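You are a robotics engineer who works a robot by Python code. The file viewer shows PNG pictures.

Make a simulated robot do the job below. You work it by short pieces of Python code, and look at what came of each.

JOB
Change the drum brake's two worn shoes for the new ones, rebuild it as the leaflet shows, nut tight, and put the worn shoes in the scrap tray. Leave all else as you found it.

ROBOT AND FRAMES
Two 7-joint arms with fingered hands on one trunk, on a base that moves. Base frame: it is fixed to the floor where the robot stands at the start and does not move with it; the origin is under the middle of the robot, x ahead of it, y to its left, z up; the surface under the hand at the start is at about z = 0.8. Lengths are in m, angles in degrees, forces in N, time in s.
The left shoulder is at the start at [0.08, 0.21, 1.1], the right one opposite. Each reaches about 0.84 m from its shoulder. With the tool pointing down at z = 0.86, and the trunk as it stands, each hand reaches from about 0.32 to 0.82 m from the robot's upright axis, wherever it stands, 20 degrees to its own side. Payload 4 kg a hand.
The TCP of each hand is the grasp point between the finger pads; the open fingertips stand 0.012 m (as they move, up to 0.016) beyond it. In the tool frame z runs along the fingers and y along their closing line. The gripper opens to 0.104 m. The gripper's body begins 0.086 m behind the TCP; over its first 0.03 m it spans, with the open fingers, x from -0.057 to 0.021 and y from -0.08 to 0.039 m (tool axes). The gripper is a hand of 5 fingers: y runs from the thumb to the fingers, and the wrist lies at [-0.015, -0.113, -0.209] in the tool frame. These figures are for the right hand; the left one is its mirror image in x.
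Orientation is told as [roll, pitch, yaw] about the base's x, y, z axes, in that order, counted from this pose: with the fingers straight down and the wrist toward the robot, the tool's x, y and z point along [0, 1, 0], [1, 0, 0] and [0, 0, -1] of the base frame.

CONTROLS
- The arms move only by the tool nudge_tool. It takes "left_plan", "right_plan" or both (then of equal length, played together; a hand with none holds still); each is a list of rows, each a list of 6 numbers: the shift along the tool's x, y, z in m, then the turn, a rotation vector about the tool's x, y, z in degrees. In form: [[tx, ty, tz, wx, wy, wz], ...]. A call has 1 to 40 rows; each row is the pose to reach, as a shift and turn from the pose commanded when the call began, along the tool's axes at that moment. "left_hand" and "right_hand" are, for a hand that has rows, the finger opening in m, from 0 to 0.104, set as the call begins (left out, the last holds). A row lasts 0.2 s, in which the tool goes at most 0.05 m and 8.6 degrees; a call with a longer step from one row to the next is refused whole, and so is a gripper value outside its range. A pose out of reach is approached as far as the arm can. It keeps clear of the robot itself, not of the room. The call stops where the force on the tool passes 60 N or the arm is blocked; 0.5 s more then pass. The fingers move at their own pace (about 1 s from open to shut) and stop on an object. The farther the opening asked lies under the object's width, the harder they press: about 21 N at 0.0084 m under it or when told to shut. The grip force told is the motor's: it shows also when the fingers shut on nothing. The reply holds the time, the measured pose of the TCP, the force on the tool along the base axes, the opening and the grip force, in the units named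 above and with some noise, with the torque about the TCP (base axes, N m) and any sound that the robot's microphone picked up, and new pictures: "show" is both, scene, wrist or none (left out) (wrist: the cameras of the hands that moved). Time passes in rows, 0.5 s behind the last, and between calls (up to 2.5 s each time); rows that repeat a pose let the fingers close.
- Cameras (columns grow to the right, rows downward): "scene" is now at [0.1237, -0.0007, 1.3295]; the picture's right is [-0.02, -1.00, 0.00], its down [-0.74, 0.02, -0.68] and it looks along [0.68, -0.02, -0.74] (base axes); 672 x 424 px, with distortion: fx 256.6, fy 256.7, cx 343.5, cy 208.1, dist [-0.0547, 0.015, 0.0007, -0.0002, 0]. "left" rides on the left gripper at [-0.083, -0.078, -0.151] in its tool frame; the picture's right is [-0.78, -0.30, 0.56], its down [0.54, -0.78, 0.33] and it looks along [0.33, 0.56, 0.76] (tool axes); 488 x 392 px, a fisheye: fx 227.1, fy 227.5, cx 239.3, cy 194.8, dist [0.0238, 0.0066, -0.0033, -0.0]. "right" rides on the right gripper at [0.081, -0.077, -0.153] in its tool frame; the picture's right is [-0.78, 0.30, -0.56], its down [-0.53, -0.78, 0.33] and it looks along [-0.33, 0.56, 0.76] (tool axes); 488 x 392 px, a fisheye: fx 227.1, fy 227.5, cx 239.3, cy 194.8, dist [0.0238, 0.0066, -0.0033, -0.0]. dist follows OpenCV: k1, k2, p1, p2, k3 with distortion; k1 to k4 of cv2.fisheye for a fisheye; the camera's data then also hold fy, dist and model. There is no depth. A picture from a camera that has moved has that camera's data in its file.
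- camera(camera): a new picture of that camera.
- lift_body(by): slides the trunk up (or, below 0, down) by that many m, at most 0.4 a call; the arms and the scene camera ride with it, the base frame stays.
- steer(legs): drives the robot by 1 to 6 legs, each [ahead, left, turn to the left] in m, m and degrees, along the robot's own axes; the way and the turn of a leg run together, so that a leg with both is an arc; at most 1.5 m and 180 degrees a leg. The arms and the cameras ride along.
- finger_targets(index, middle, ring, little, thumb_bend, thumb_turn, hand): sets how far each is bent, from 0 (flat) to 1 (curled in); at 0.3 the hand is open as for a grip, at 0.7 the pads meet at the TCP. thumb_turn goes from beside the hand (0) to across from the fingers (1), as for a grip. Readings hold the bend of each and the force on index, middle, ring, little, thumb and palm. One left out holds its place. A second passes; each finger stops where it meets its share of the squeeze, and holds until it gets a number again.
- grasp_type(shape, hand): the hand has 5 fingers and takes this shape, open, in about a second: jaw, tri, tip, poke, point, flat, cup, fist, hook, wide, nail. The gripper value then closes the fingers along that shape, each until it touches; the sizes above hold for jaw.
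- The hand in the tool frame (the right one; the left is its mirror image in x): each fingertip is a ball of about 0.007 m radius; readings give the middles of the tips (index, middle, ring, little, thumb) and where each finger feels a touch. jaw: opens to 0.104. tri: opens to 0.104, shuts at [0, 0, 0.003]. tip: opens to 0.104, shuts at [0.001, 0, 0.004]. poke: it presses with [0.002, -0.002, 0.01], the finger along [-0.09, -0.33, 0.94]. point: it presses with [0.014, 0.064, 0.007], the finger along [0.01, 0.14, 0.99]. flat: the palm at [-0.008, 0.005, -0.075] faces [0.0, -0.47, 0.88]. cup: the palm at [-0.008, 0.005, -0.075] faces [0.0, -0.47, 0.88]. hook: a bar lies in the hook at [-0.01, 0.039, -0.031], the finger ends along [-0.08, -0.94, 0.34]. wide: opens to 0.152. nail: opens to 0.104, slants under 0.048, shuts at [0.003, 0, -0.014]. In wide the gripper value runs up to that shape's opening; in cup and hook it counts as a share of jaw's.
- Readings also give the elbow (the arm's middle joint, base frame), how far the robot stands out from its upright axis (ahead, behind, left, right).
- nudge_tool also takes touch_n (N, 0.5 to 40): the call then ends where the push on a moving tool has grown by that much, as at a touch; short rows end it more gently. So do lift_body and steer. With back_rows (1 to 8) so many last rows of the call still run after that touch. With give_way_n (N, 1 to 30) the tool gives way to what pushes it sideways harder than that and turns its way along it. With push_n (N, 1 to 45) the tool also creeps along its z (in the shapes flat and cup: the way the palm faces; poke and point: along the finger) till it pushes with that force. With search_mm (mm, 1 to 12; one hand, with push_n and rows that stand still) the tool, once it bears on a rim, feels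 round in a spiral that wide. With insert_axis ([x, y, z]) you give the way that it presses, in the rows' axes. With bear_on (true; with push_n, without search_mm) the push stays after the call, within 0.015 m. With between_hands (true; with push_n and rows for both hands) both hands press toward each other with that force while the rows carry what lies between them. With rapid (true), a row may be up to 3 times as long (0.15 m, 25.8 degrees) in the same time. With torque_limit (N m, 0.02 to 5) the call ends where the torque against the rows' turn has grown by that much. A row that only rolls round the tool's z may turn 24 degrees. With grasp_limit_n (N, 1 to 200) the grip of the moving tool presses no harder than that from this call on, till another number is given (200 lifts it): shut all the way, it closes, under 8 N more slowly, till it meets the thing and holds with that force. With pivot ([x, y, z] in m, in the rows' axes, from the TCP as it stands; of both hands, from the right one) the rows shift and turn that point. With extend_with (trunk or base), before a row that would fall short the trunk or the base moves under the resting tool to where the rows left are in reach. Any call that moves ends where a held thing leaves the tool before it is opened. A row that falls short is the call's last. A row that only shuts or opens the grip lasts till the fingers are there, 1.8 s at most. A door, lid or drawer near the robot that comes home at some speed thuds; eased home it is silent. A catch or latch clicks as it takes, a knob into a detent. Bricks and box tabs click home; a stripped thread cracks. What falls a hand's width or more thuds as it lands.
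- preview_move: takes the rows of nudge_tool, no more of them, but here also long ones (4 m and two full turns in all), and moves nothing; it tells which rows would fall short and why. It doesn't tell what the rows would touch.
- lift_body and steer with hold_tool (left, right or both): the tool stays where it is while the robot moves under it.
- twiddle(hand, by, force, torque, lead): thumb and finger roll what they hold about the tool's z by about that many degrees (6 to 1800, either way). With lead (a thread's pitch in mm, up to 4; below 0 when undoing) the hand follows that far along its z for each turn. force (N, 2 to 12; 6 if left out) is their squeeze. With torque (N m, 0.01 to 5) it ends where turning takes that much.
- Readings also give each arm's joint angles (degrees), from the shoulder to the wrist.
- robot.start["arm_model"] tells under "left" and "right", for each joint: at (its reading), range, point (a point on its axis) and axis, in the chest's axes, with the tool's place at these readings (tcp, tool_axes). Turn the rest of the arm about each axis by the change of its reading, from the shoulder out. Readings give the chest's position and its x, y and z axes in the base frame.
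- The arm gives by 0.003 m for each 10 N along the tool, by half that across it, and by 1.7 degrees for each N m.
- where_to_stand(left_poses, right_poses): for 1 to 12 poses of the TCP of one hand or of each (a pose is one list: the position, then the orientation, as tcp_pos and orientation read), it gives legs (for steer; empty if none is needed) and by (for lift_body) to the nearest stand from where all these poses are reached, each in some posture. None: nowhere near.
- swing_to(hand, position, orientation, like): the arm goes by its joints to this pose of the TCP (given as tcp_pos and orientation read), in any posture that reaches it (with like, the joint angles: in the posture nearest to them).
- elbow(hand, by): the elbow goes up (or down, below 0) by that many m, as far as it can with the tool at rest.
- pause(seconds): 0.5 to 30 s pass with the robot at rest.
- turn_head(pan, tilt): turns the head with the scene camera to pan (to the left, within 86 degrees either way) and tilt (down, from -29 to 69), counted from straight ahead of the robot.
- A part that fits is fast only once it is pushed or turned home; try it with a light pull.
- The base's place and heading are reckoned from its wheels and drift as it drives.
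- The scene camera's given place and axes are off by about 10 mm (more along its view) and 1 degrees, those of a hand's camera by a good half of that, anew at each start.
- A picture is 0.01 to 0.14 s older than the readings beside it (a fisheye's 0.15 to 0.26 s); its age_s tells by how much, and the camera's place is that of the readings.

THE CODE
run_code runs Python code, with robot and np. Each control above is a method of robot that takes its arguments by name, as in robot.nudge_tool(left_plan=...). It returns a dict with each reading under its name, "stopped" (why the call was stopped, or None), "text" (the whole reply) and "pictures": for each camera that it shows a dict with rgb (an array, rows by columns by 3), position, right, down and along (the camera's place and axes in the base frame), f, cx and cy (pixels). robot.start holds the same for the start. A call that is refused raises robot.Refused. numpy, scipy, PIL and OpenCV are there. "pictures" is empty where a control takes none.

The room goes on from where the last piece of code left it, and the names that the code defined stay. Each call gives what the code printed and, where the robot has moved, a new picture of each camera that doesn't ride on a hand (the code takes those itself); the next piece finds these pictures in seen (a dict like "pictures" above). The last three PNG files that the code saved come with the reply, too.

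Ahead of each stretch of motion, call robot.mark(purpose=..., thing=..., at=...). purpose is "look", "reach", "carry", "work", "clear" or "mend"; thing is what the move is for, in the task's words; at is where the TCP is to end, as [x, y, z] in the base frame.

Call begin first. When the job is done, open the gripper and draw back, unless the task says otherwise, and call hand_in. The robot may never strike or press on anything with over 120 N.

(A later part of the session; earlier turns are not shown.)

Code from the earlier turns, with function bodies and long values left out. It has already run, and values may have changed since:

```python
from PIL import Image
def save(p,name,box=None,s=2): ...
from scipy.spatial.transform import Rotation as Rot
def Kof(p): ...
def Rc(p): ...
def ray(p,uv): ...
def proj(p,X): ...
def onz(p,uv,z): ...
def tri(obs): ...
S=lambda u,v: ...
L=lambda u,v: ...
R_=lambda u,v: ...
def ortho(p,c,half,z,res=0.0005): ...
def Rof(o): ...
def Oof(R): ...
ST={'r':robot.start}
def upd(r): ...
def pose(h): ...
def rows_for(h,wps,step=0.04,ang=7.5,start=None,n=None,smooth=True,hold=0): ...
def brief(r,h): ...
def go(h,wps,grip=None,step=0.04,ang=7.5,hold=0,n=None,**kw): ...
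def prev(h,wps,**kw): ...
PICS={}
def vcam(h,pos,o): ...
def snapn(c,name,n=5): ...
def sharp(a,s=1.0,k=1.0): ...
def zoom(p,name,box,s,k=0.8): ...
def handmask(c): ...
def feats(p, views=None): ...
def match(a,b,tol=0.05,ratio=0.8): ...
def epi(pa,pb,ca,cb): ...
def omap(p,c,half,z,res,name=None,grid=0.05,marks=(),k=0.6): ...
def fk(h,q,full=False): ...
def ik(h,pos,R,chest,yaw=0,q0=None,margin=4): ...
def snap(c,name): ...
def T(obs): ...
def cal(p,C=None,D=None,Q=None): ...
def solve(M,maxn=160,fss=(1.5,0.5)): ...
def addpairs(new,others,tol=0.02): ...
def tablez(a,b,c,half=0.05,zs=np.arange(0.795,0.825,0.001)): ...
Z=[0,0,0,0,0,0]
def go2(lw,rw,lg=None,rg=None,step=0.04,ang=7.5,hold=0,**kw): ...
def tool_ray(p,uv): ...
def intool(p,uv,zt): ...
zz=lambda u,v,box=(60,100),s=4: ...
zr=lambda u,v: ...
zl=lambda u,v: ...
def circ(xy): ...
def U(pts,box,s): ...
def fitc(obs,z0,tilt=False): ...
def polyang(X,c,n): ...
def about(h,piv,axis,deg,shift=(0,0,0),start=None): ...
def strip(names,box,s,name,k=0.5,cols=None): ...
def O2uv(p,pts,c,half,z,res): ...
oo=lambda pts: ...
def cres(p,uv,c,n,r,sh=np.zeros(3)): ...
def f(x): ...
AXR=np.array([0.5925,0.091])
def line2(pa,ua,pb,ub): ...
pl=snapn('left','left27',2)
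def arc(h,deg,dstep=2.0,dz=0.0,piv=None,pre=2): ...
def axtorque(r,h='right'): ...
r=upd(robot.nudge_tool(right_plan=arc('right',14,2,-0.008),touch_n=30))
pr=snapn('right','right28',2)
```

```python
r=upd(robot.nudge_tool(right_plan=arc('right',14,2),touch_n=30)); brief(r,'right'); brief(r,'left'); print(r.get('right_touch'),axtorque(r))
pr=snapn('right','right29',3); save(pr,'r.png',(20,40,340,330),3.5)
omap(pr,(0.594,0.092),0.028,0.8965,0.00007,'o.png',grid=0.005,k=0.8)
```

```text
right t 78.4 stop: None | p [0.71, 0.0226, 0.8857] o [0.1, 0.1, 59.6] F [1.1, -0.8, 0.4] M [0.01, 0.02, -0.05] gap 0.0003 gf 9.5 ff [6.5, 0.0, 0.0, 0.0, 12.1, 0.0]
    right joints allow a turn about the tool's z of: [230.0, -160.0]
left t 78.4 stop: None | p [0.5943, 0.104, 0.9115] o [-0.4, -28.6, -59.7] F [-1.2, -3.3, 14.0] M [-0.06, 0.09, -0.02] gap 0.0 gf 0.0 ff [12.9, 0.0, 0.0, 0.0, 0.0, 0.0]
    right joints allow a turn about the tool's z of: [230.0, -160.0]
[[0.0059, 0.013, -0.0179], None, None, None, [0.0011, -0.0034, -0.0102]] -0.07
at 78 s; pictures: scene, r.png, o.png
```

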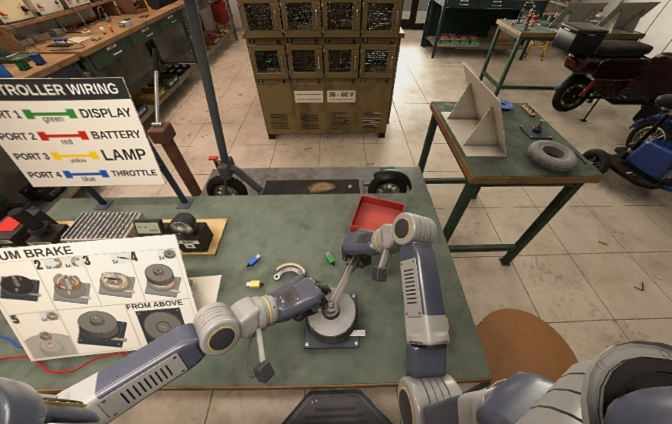

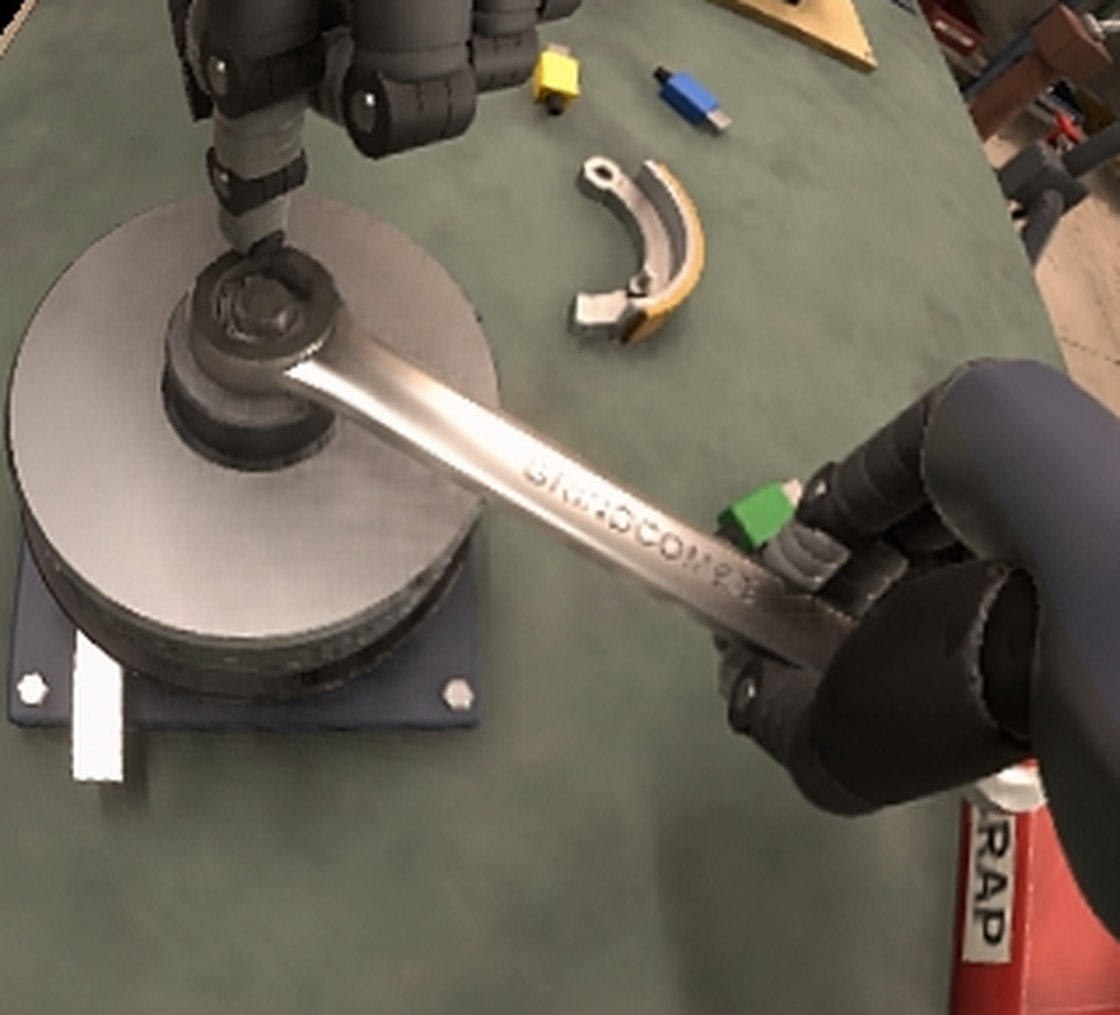

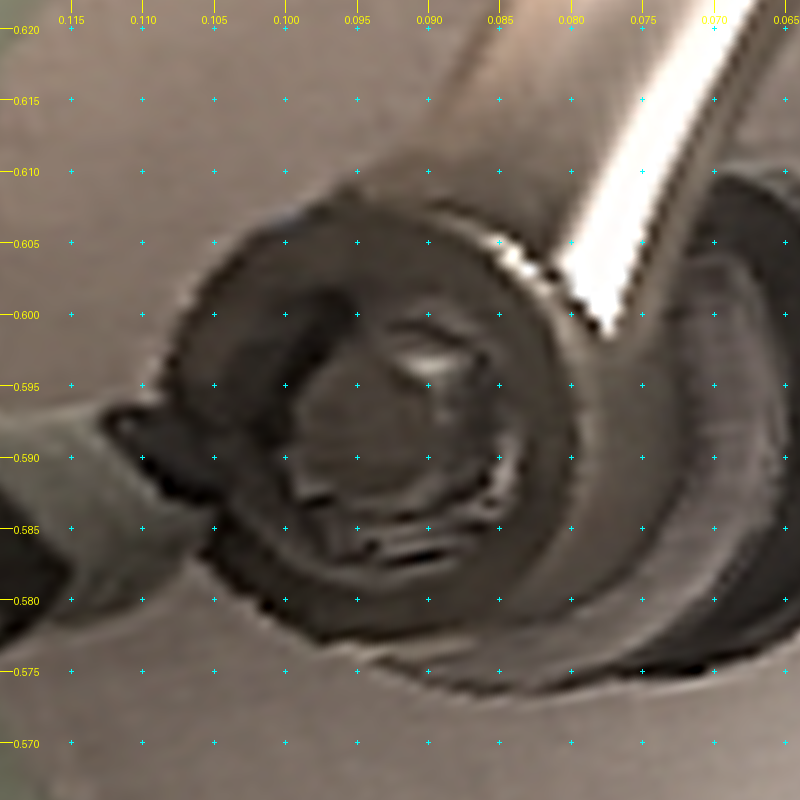

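```python
pr=snapn('right','right29',10); pl=snapn('left','left29',10)
def enh(im,g=0.6):
    a=np.asarray(im).astype(np.float32)/255; a=np.clip((a-0.06)/0.45,0,1)**g; return Image.fromarray((a*255).astype(np.uint8))
ims=[enh(omap(PICS[n],(0.593,0.092),0.02,0.8965,0.00008,None,grid=0,k=0.8)) for n in ('right24','right27','right28','right29','left24','left29')]
o=Image.new('RGB',(1500,1000))
for i,im in enumerate(ims): o.paste(im,(500*(i%3),500*(i//3)))
o.save('o.png')
```

```text
at 78 s; pictures: o.png
```

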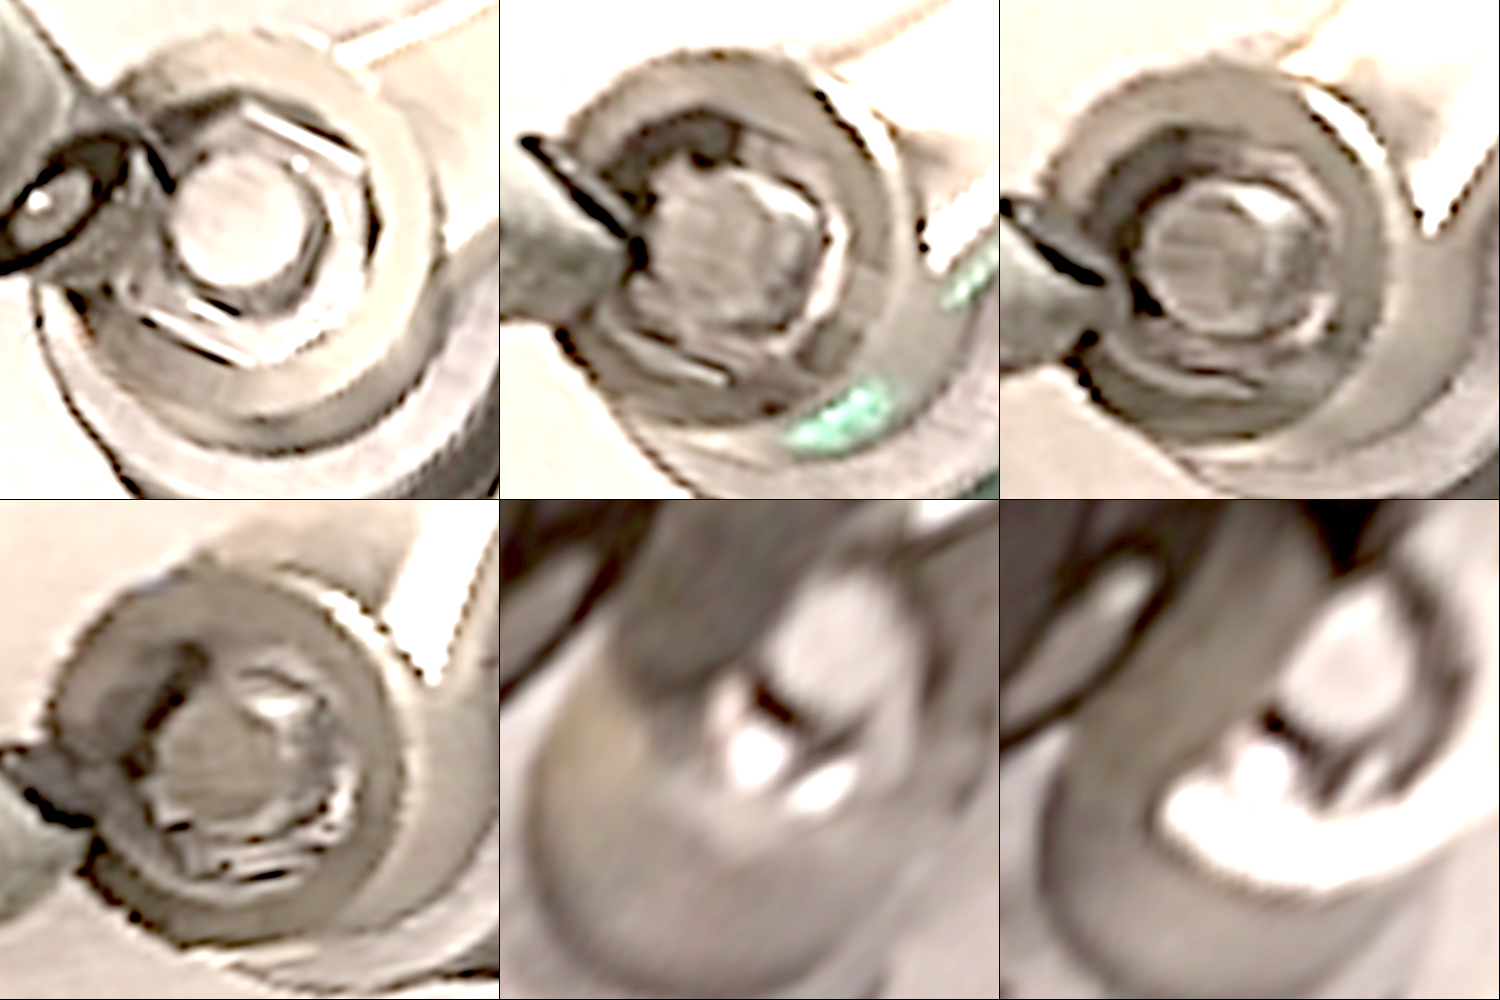

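```python
robot.mark(purpose='clear',thing='spanner off the nut',at=[0.71,0.023,0.92])
r=upd(robot.nudge_tool(right_plan=[Z]*5,right_hand=0.0)); brief(r,'right'); print(r['right_fingertips'],r.get('right_touch'))
pr=snapn('right','right30',2); save(pr,'r.png',(20,40,340,330),3.5)
```

```text
right t 79.9 stop: None | p [0.7082, 0.0234, 0.8843] o [0.1, 0.1, 60.4] F [-1.7, -1.2, 0.2] M [0.06, -0.01, 0.31] gap 0.0029 gf 21.0 ff [7.3, 0.0, 0.8, 7.2, 22.4, 0.1]
    right joints allow a turn about the tool's z of: [230.0, -160.0]
[[0.0046, 0.0048, 0.0021], [-0.0099, 0.0, 0.0009], [-0.027, 0.0016, -0.0011], [-0.043, 0.0139, -0.0107], [0.0002, -0.0056, 0.0011]] [[0.0065, 0.0113, -0.016], None, [-0.0297, 0.0127, -0.0184], [-0.0452, 0.0136, -0.0192], [0.0009, -0.0075, -0.011]]
at 80 s; pictures: scene, r.png
```

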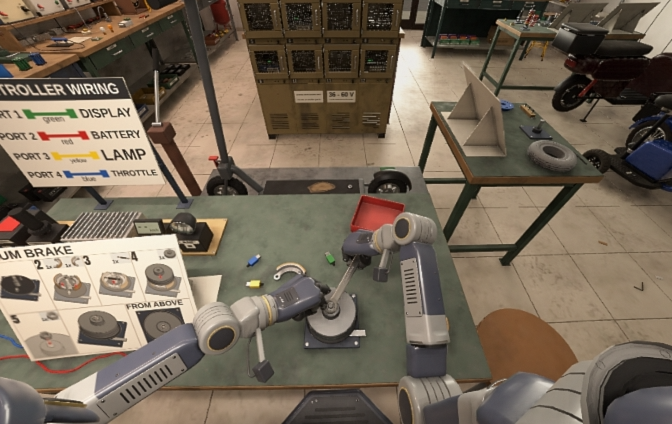

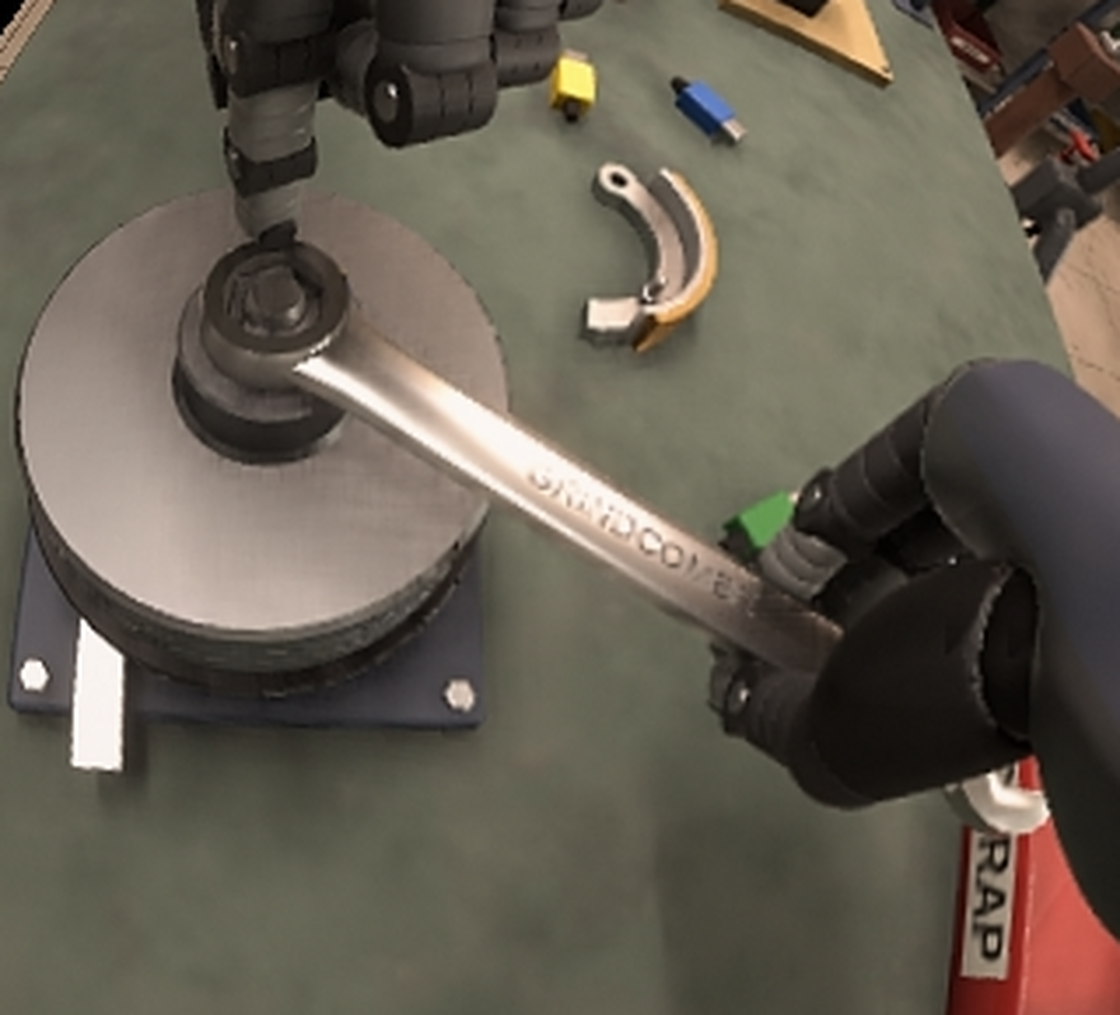

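```python
pL,RL=pose('left'); pR,RR=pose('right')
r=go2([(pL+[-0.003,0.008,0.02],RL),(pL+[-0.008,0.035,0.045],(0,-20,-60))],[(pR+[0,0,0.004],RR),(pR+[0,0,0.028],RR)],step=0.007,hold=1)
print(r['right_fingertips'],r.get('right_touch'))
pr=snapn('right','right31',3); pl=snapn('left','left31',3); save(pr,'r.png',(20,40,340,330),3.5); save(pl,'l.png',(120,60,380,300),4)
```

```text
left t 83.1 stop: None | p [0.5891, 0.1395, 0.9489] o [-0.2, -19.4, -60.2] F [0.4, -0.8, 0.3] M [-0.02, 0.01, -0.01] gap 0.0 gf 0.0 ff [0.0, 0.0, 0.1, 0.0, 0.0, 0.0]
    left joints allow a turn about the tool's z of: [280.0, -40.0] / right joints allow a turn about the tool's z of: [230.0, -160.0]
right t 83.1 stop: None | p [0.7079, 0.0214, 0.8973] o [0.8, 0.9, 60.2] F [-3.5, -0.8, -37.8] M [-0.01, 0.26, 0.29] gap 0.0024 gf 21.0 ff [15.2, 2.2, 4.4, 7.5, 25.4, 0.0]
    left joints allow a turn about the tool's z of: [280.0, -40.0] / right joints allow a turn about the tool's z of: [230.0, -160.0]
[[0.0058, 0.0067, 0.0032], [-0.0099, 0.0, 0.0009], [-0.0281, 0.0037, 0.0002], [-0.0425, 0.0166, -0.0116], [0.0014, -0.009, 0.0018]] [[0.0084, 0.0112, -0.0103], [-0.012, 0.0117, -0.012], [-0.0312, 0.013, -0.0138], [-0.0438, 0.0143, -0.0145], [0.001, -0.0088, -0.0102]]
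at 83 s; pictures: scene, r.png, l.png
```

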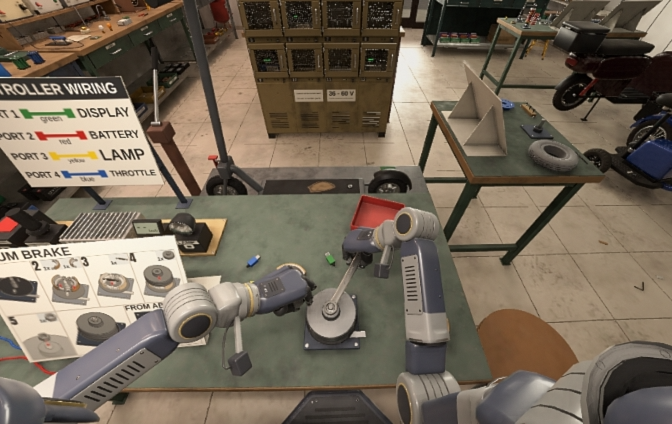

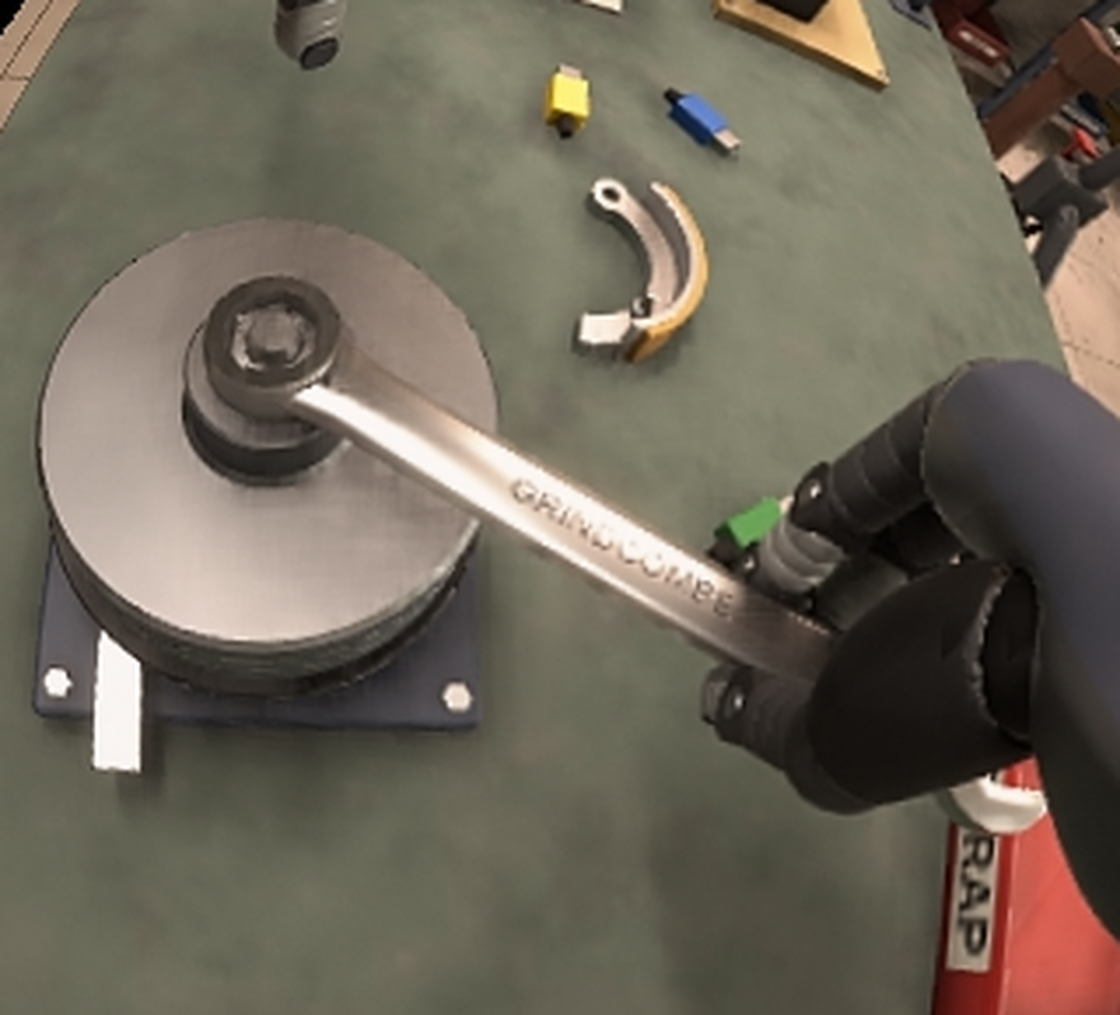

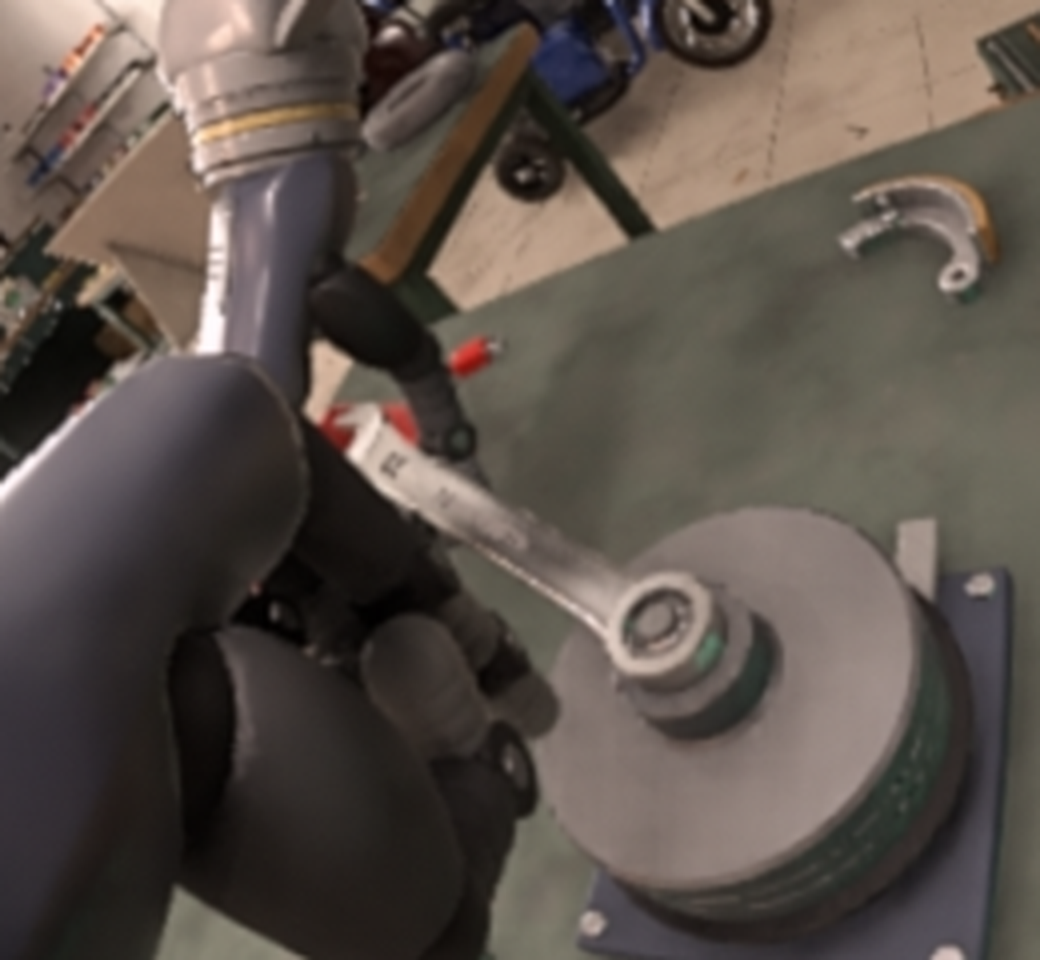

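```python
robot.mark(purpose='mend',thing='spanner jammed on nut',at=[0.708,0.023,0.883])
r=upd(robot.nudge_tool(right_plan=[[0,0,0.0075*k,0,0,0] for k in (1,2,3,4,4)])); brief(r,'right'); print(r.get('right_touch'))
rows=[[0,0,-0.0009*k,0,1.0*k,0] for k in range(1,8)]
r=upd(robot.nudge_tool(right_plan=rows,touch_n=8)); brief(r,'right'); print(r.get('right_touch'))
pr=snapn('right','right32',2); pl=snapn('left','left32',2); save(pr,'r.png',(20,40,340,330),3.5); save(pl,'l.png',(180,140,340,280),6)
```

```text
right t 84.3 stop: None | p [0.7115, 0.0275, 0.8855] o [-0.2, -0.6, 60.2] F [-5.0, -1.0, -1.7] M [0.02, -0.02, 0.4] gap 0.0035 gf 21.2 ff [6.3, 0.1, 2.9, 7.8, 21.7, 0.0]
    right joints allow a turn about the tool's z of: [230.0, -160.0]
[[0.0082, 0.0102, -0.0152], None, [-0.0315, 0.0131, -0.0157], [-0.0438, 0.0155, -0.017], [0.0004, -0.0081, -0.0128]]
right t 86.1 stop: None | p [0.7106, 0.0263, 0.8897] o [6.2, -0.3, 60.4] F [-8.8, 1.1, -7.6] M [-0.16, -0.45, 0.42] gap 0.0034 gf 21.1 ff [9.0, 0.0, 1.6, 8.5, 22.2, 0.1]
    right joints allow a turn about the tool's z of: [230.0, -150.0]
[[0.0088, 0.0105, -0.0143], None, [-0.0327, 0.014, -0.0172], [-0.049, 0.0198, -0.029], [0.0027, -0.0092, -0.0141]]
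at 86 s; pictures: scene, r.png, l.png
```

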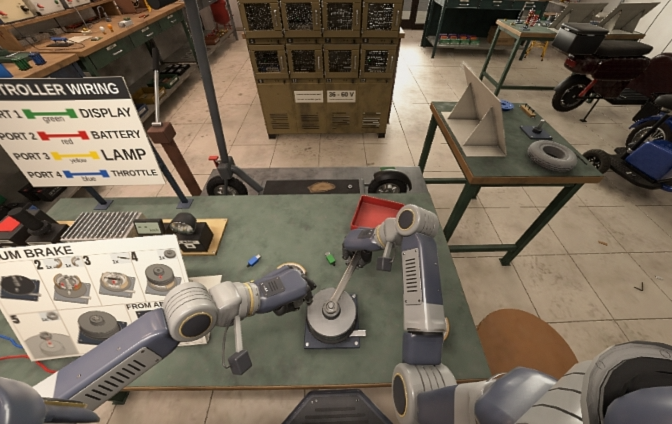

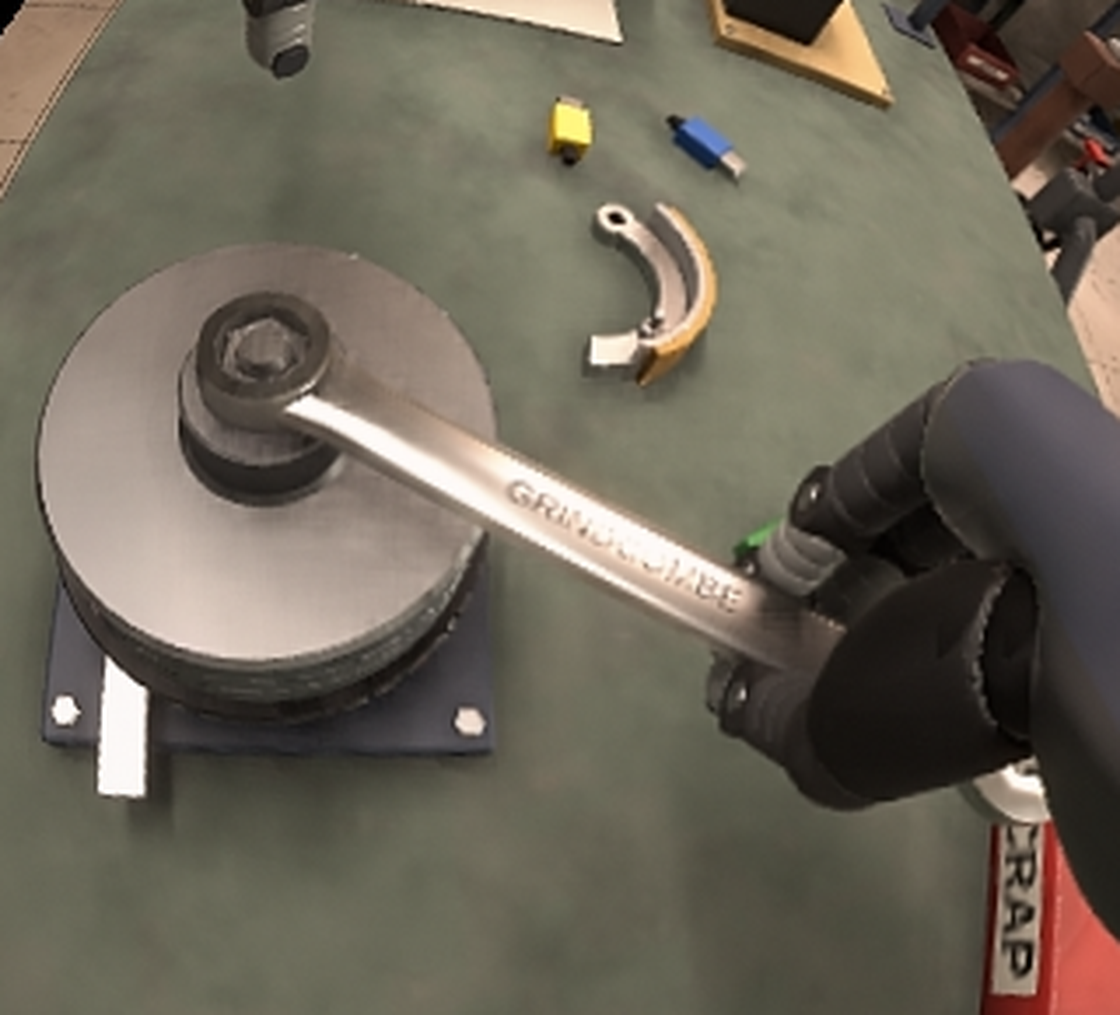

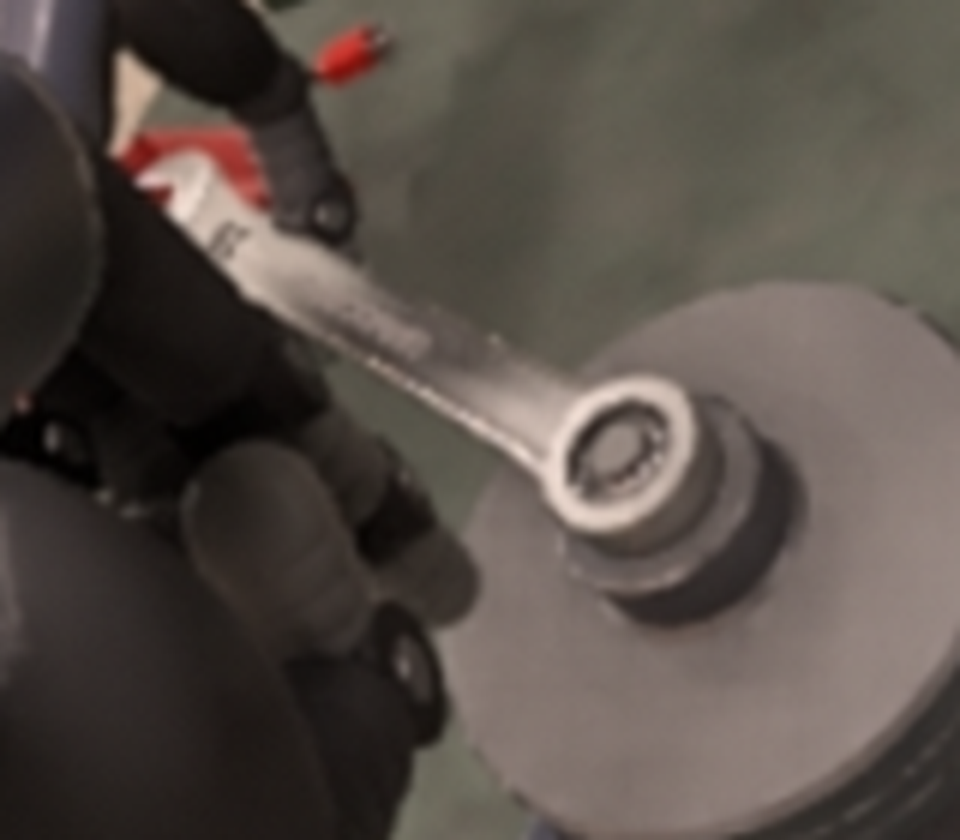

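```python
pR,RR=pose('right'); hdir=np.r_[pR[:2]-AXR,0]; hdir/=np.linalg.norm(hdir)
w=about('right',pR,(0,0,1),4,-0.0025*hdir+[0,0,-0.0135])
r=go('right',[w],step=0.003,hold=2); print(r.get('right_touch'),r.get('right_mean force'))
pr=snapn('right','right33',2); pl=snapn('left','left33',2); save(pr,'r.png',(20,40,340,330),3.5); save(pl,'l.png',(180,140,340,280),6)
```

```text
right t 87.9 stop: None | p [0.7078, 0.0256, 0.8772] o [7.1, -0.1, 63.7] F [-0.1, -1.2, -1.8] M [0.04, -0.02, 0.16] gap 0.003 gf 20.8 ff [9.0, 0.1, 0.7, 3.8, 19.5, 0.0]
    right joints allow a turn about the tool's z of: [230.0, -140.0]
[[0.0071, 0.0114, -0.016], None, [-0.0314, 0.0111, -0.0202], [-0.0515, 0.0153, -0.0266], [0.0011, -0.0064, -0.0116]] [0.0, -1.23, -1.39]
at 88 s; pictures: scene, r.png, l.png
```

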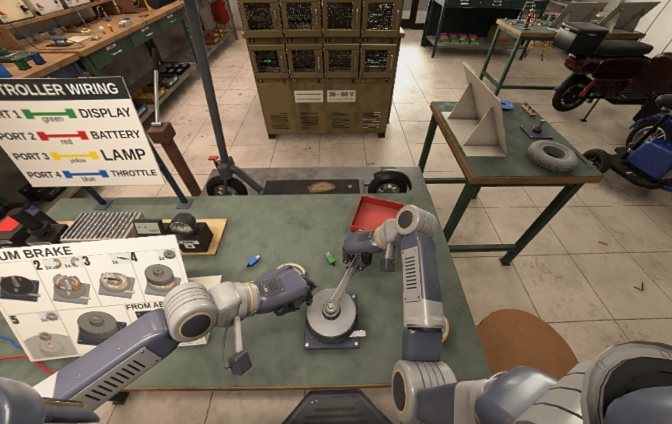

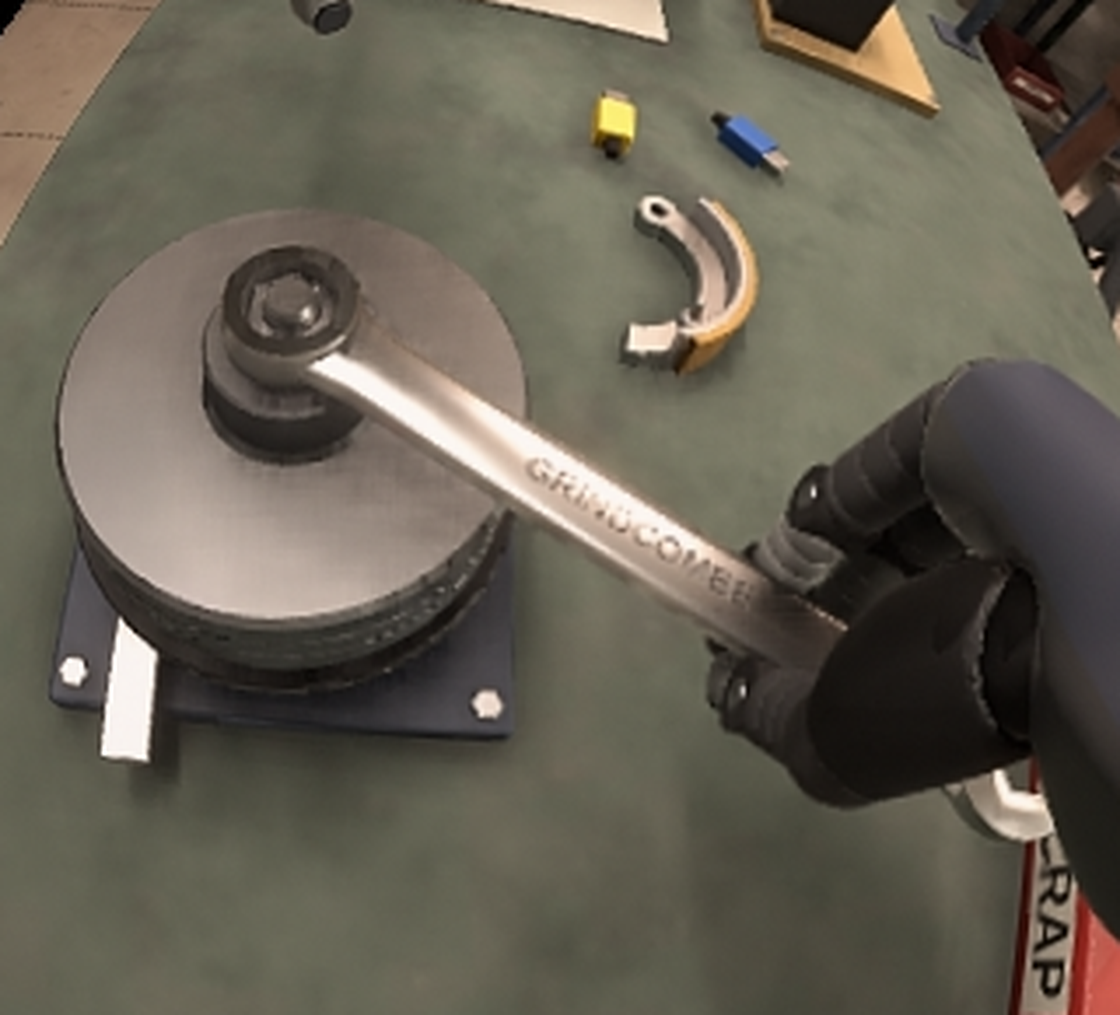

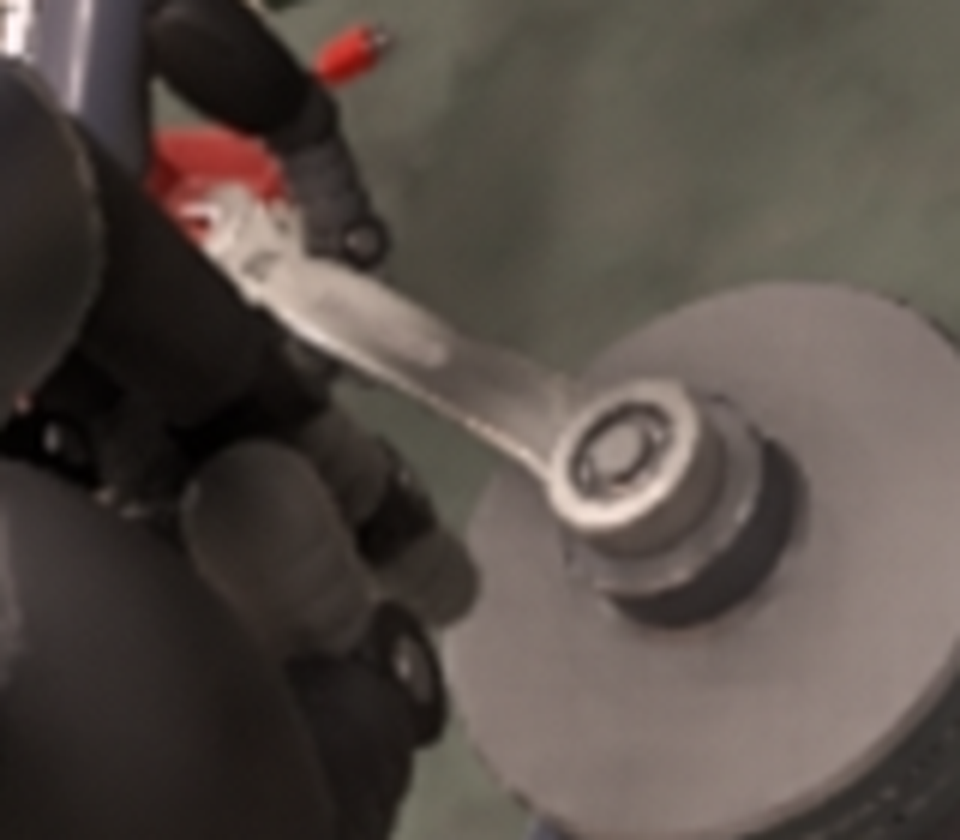

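```python
pR,RR=pose('right'); g=pR+RR@[0,0,-0.013]; tdir=np.cross([0,0,1],hdir)
w1=about('right',g,(0,0,1),1.5); w2=about('right',g,tdir,5,(0,0,0.001),start=w1); w3=about('right',g,tdir,6,(0,0,0.009),start=w1); w4=about('right',g,tdir,6,(0,0,0.02),start=w1)
r=go('right',[w2,w3,w4],step=0.002,ang=1.3,touch_n=5); print(r.get('right_touch'))
pr=snapn('right','right34',2); pl=snapn('left','left34',2); save(pr,'r.png',(20,40,340,330),3.5); save(pl,'l.png',(180,140,340,280),6)
```

```text
right t 91.9 stop: None | p [0.7064, 0.025, 0.8956] o [12.8, -0.2, 65.2] F [0.0, -0.3, -1.1] M [0.03, -0.02, 0.0] gap 0.0 gf 20.5 ff [0.5, 0.0, 0.0, 0.6, 0.5, 0.1]
    right joints allow a turn about the tool's z of: [230.0, -140.0]
[[0.0072, 0.0065, -0.013], None, None, [-0.0429, 0.0095, -0.0221], [0.0015, -0.0016, -0.023]]
at 92 s; pictures: scene, r.png, l.png
```

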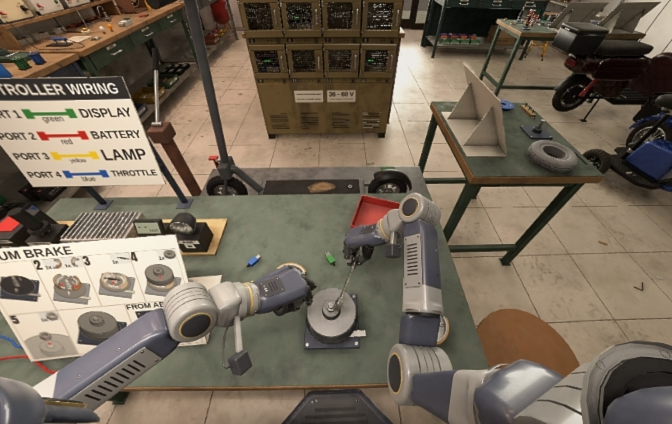

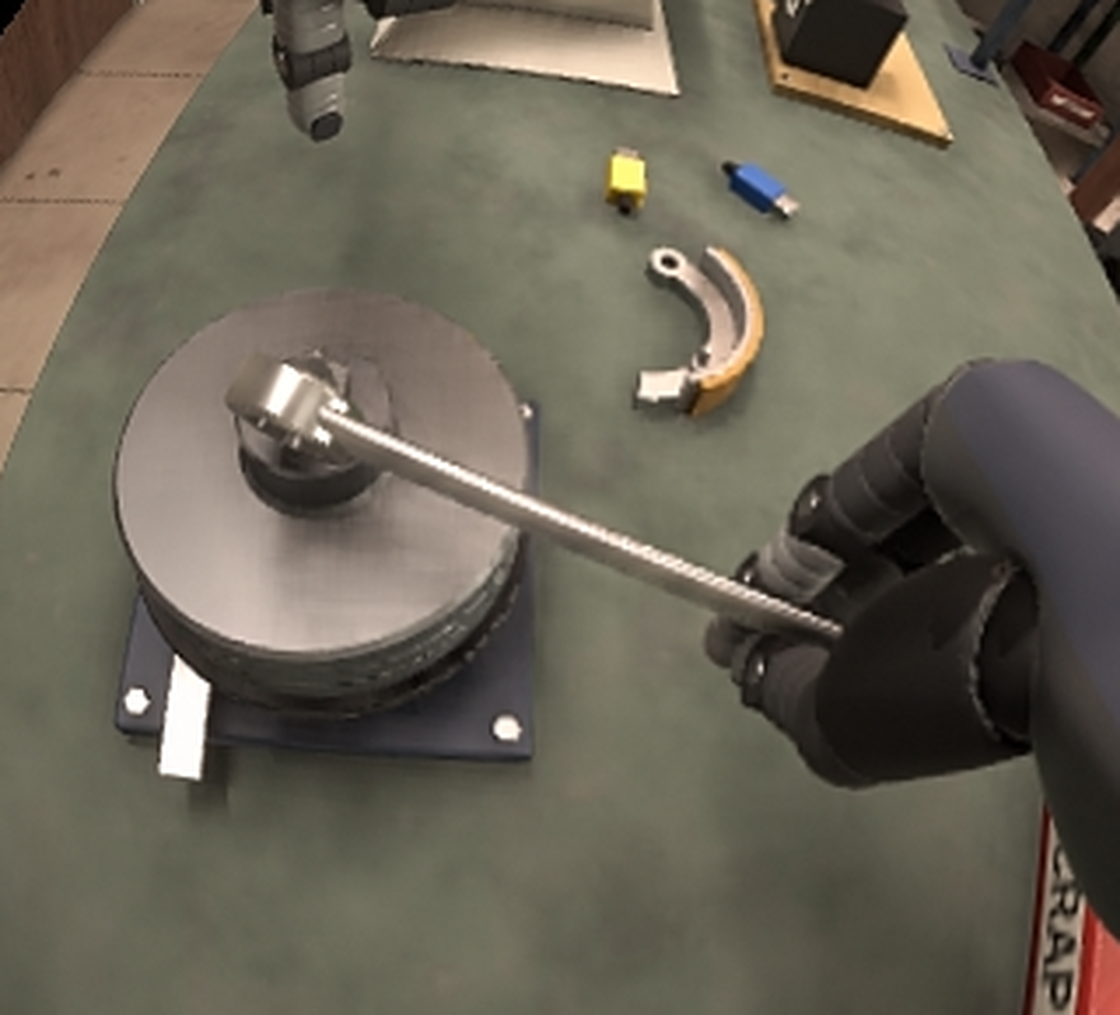

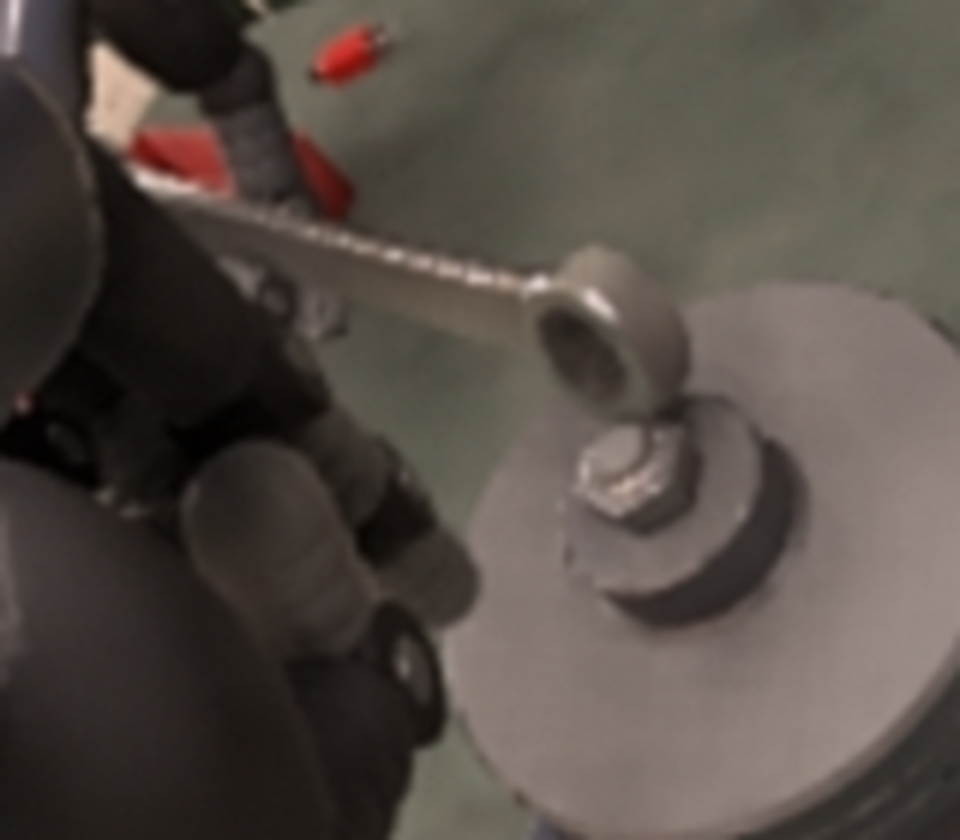

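```python
pR,RR=pose('right')
X,e=T([(pr,U([(277,395)],(20,40),3.5)[0]),(pl,U([(612,335)],(180,140),6)[0])]); print(X,e,(X-pR)@RR)
r=upd(robot.pause(seconds=1.0)); brief(r,'right'); print(r['right_fingertips'],r.get('right_touch'),r.get('right_mean force'),r['right_bend'])
ps=snapn('scene','scene34',4); zoom(ps,'s.png',(290,190,420,350),7)
pr=snapn('right','right35',2); save(pr,'r.png',(20,40,380,330),3.5)
```

```text
[0.5905 0.075  0.9141] [array([ 1.7, -1. ]), array([ 1.3, -0.7])] [ 0.1272 -0.0031  0.0099]
right t 92.9 stop: None | p [0.7073, 0.0259, 0.8951] o [12.8, -0.2, 65.2] F [-0.6, -0.7, -0.8] M [0.01, 0.0, 0.01] gap 0.0 gf 20.8 ff [1.3, 0.1, 0.0, 0.5, 0.5, 0.0]
[[0.0073, 0.0022, 0.003], [-0.0127, 0.0023, 0.0027], [-0.0269, -0.0004, -0.0005], [-0.0424, 0.0081, -0.0126], [-0.0011, 0.0036, -0.0013]] [[0.008, 0.0057, -0.012], None, None, [-0.0432, 0.0092, -0.021], [0.0013, -0.0016, -0.0231]] [0.03, -0.15, -1.42] [0.71, 0.71, 0.72, 0.71, 0.75, 1.0]
at 93 s; pictures: scene, s.png, r.png
```

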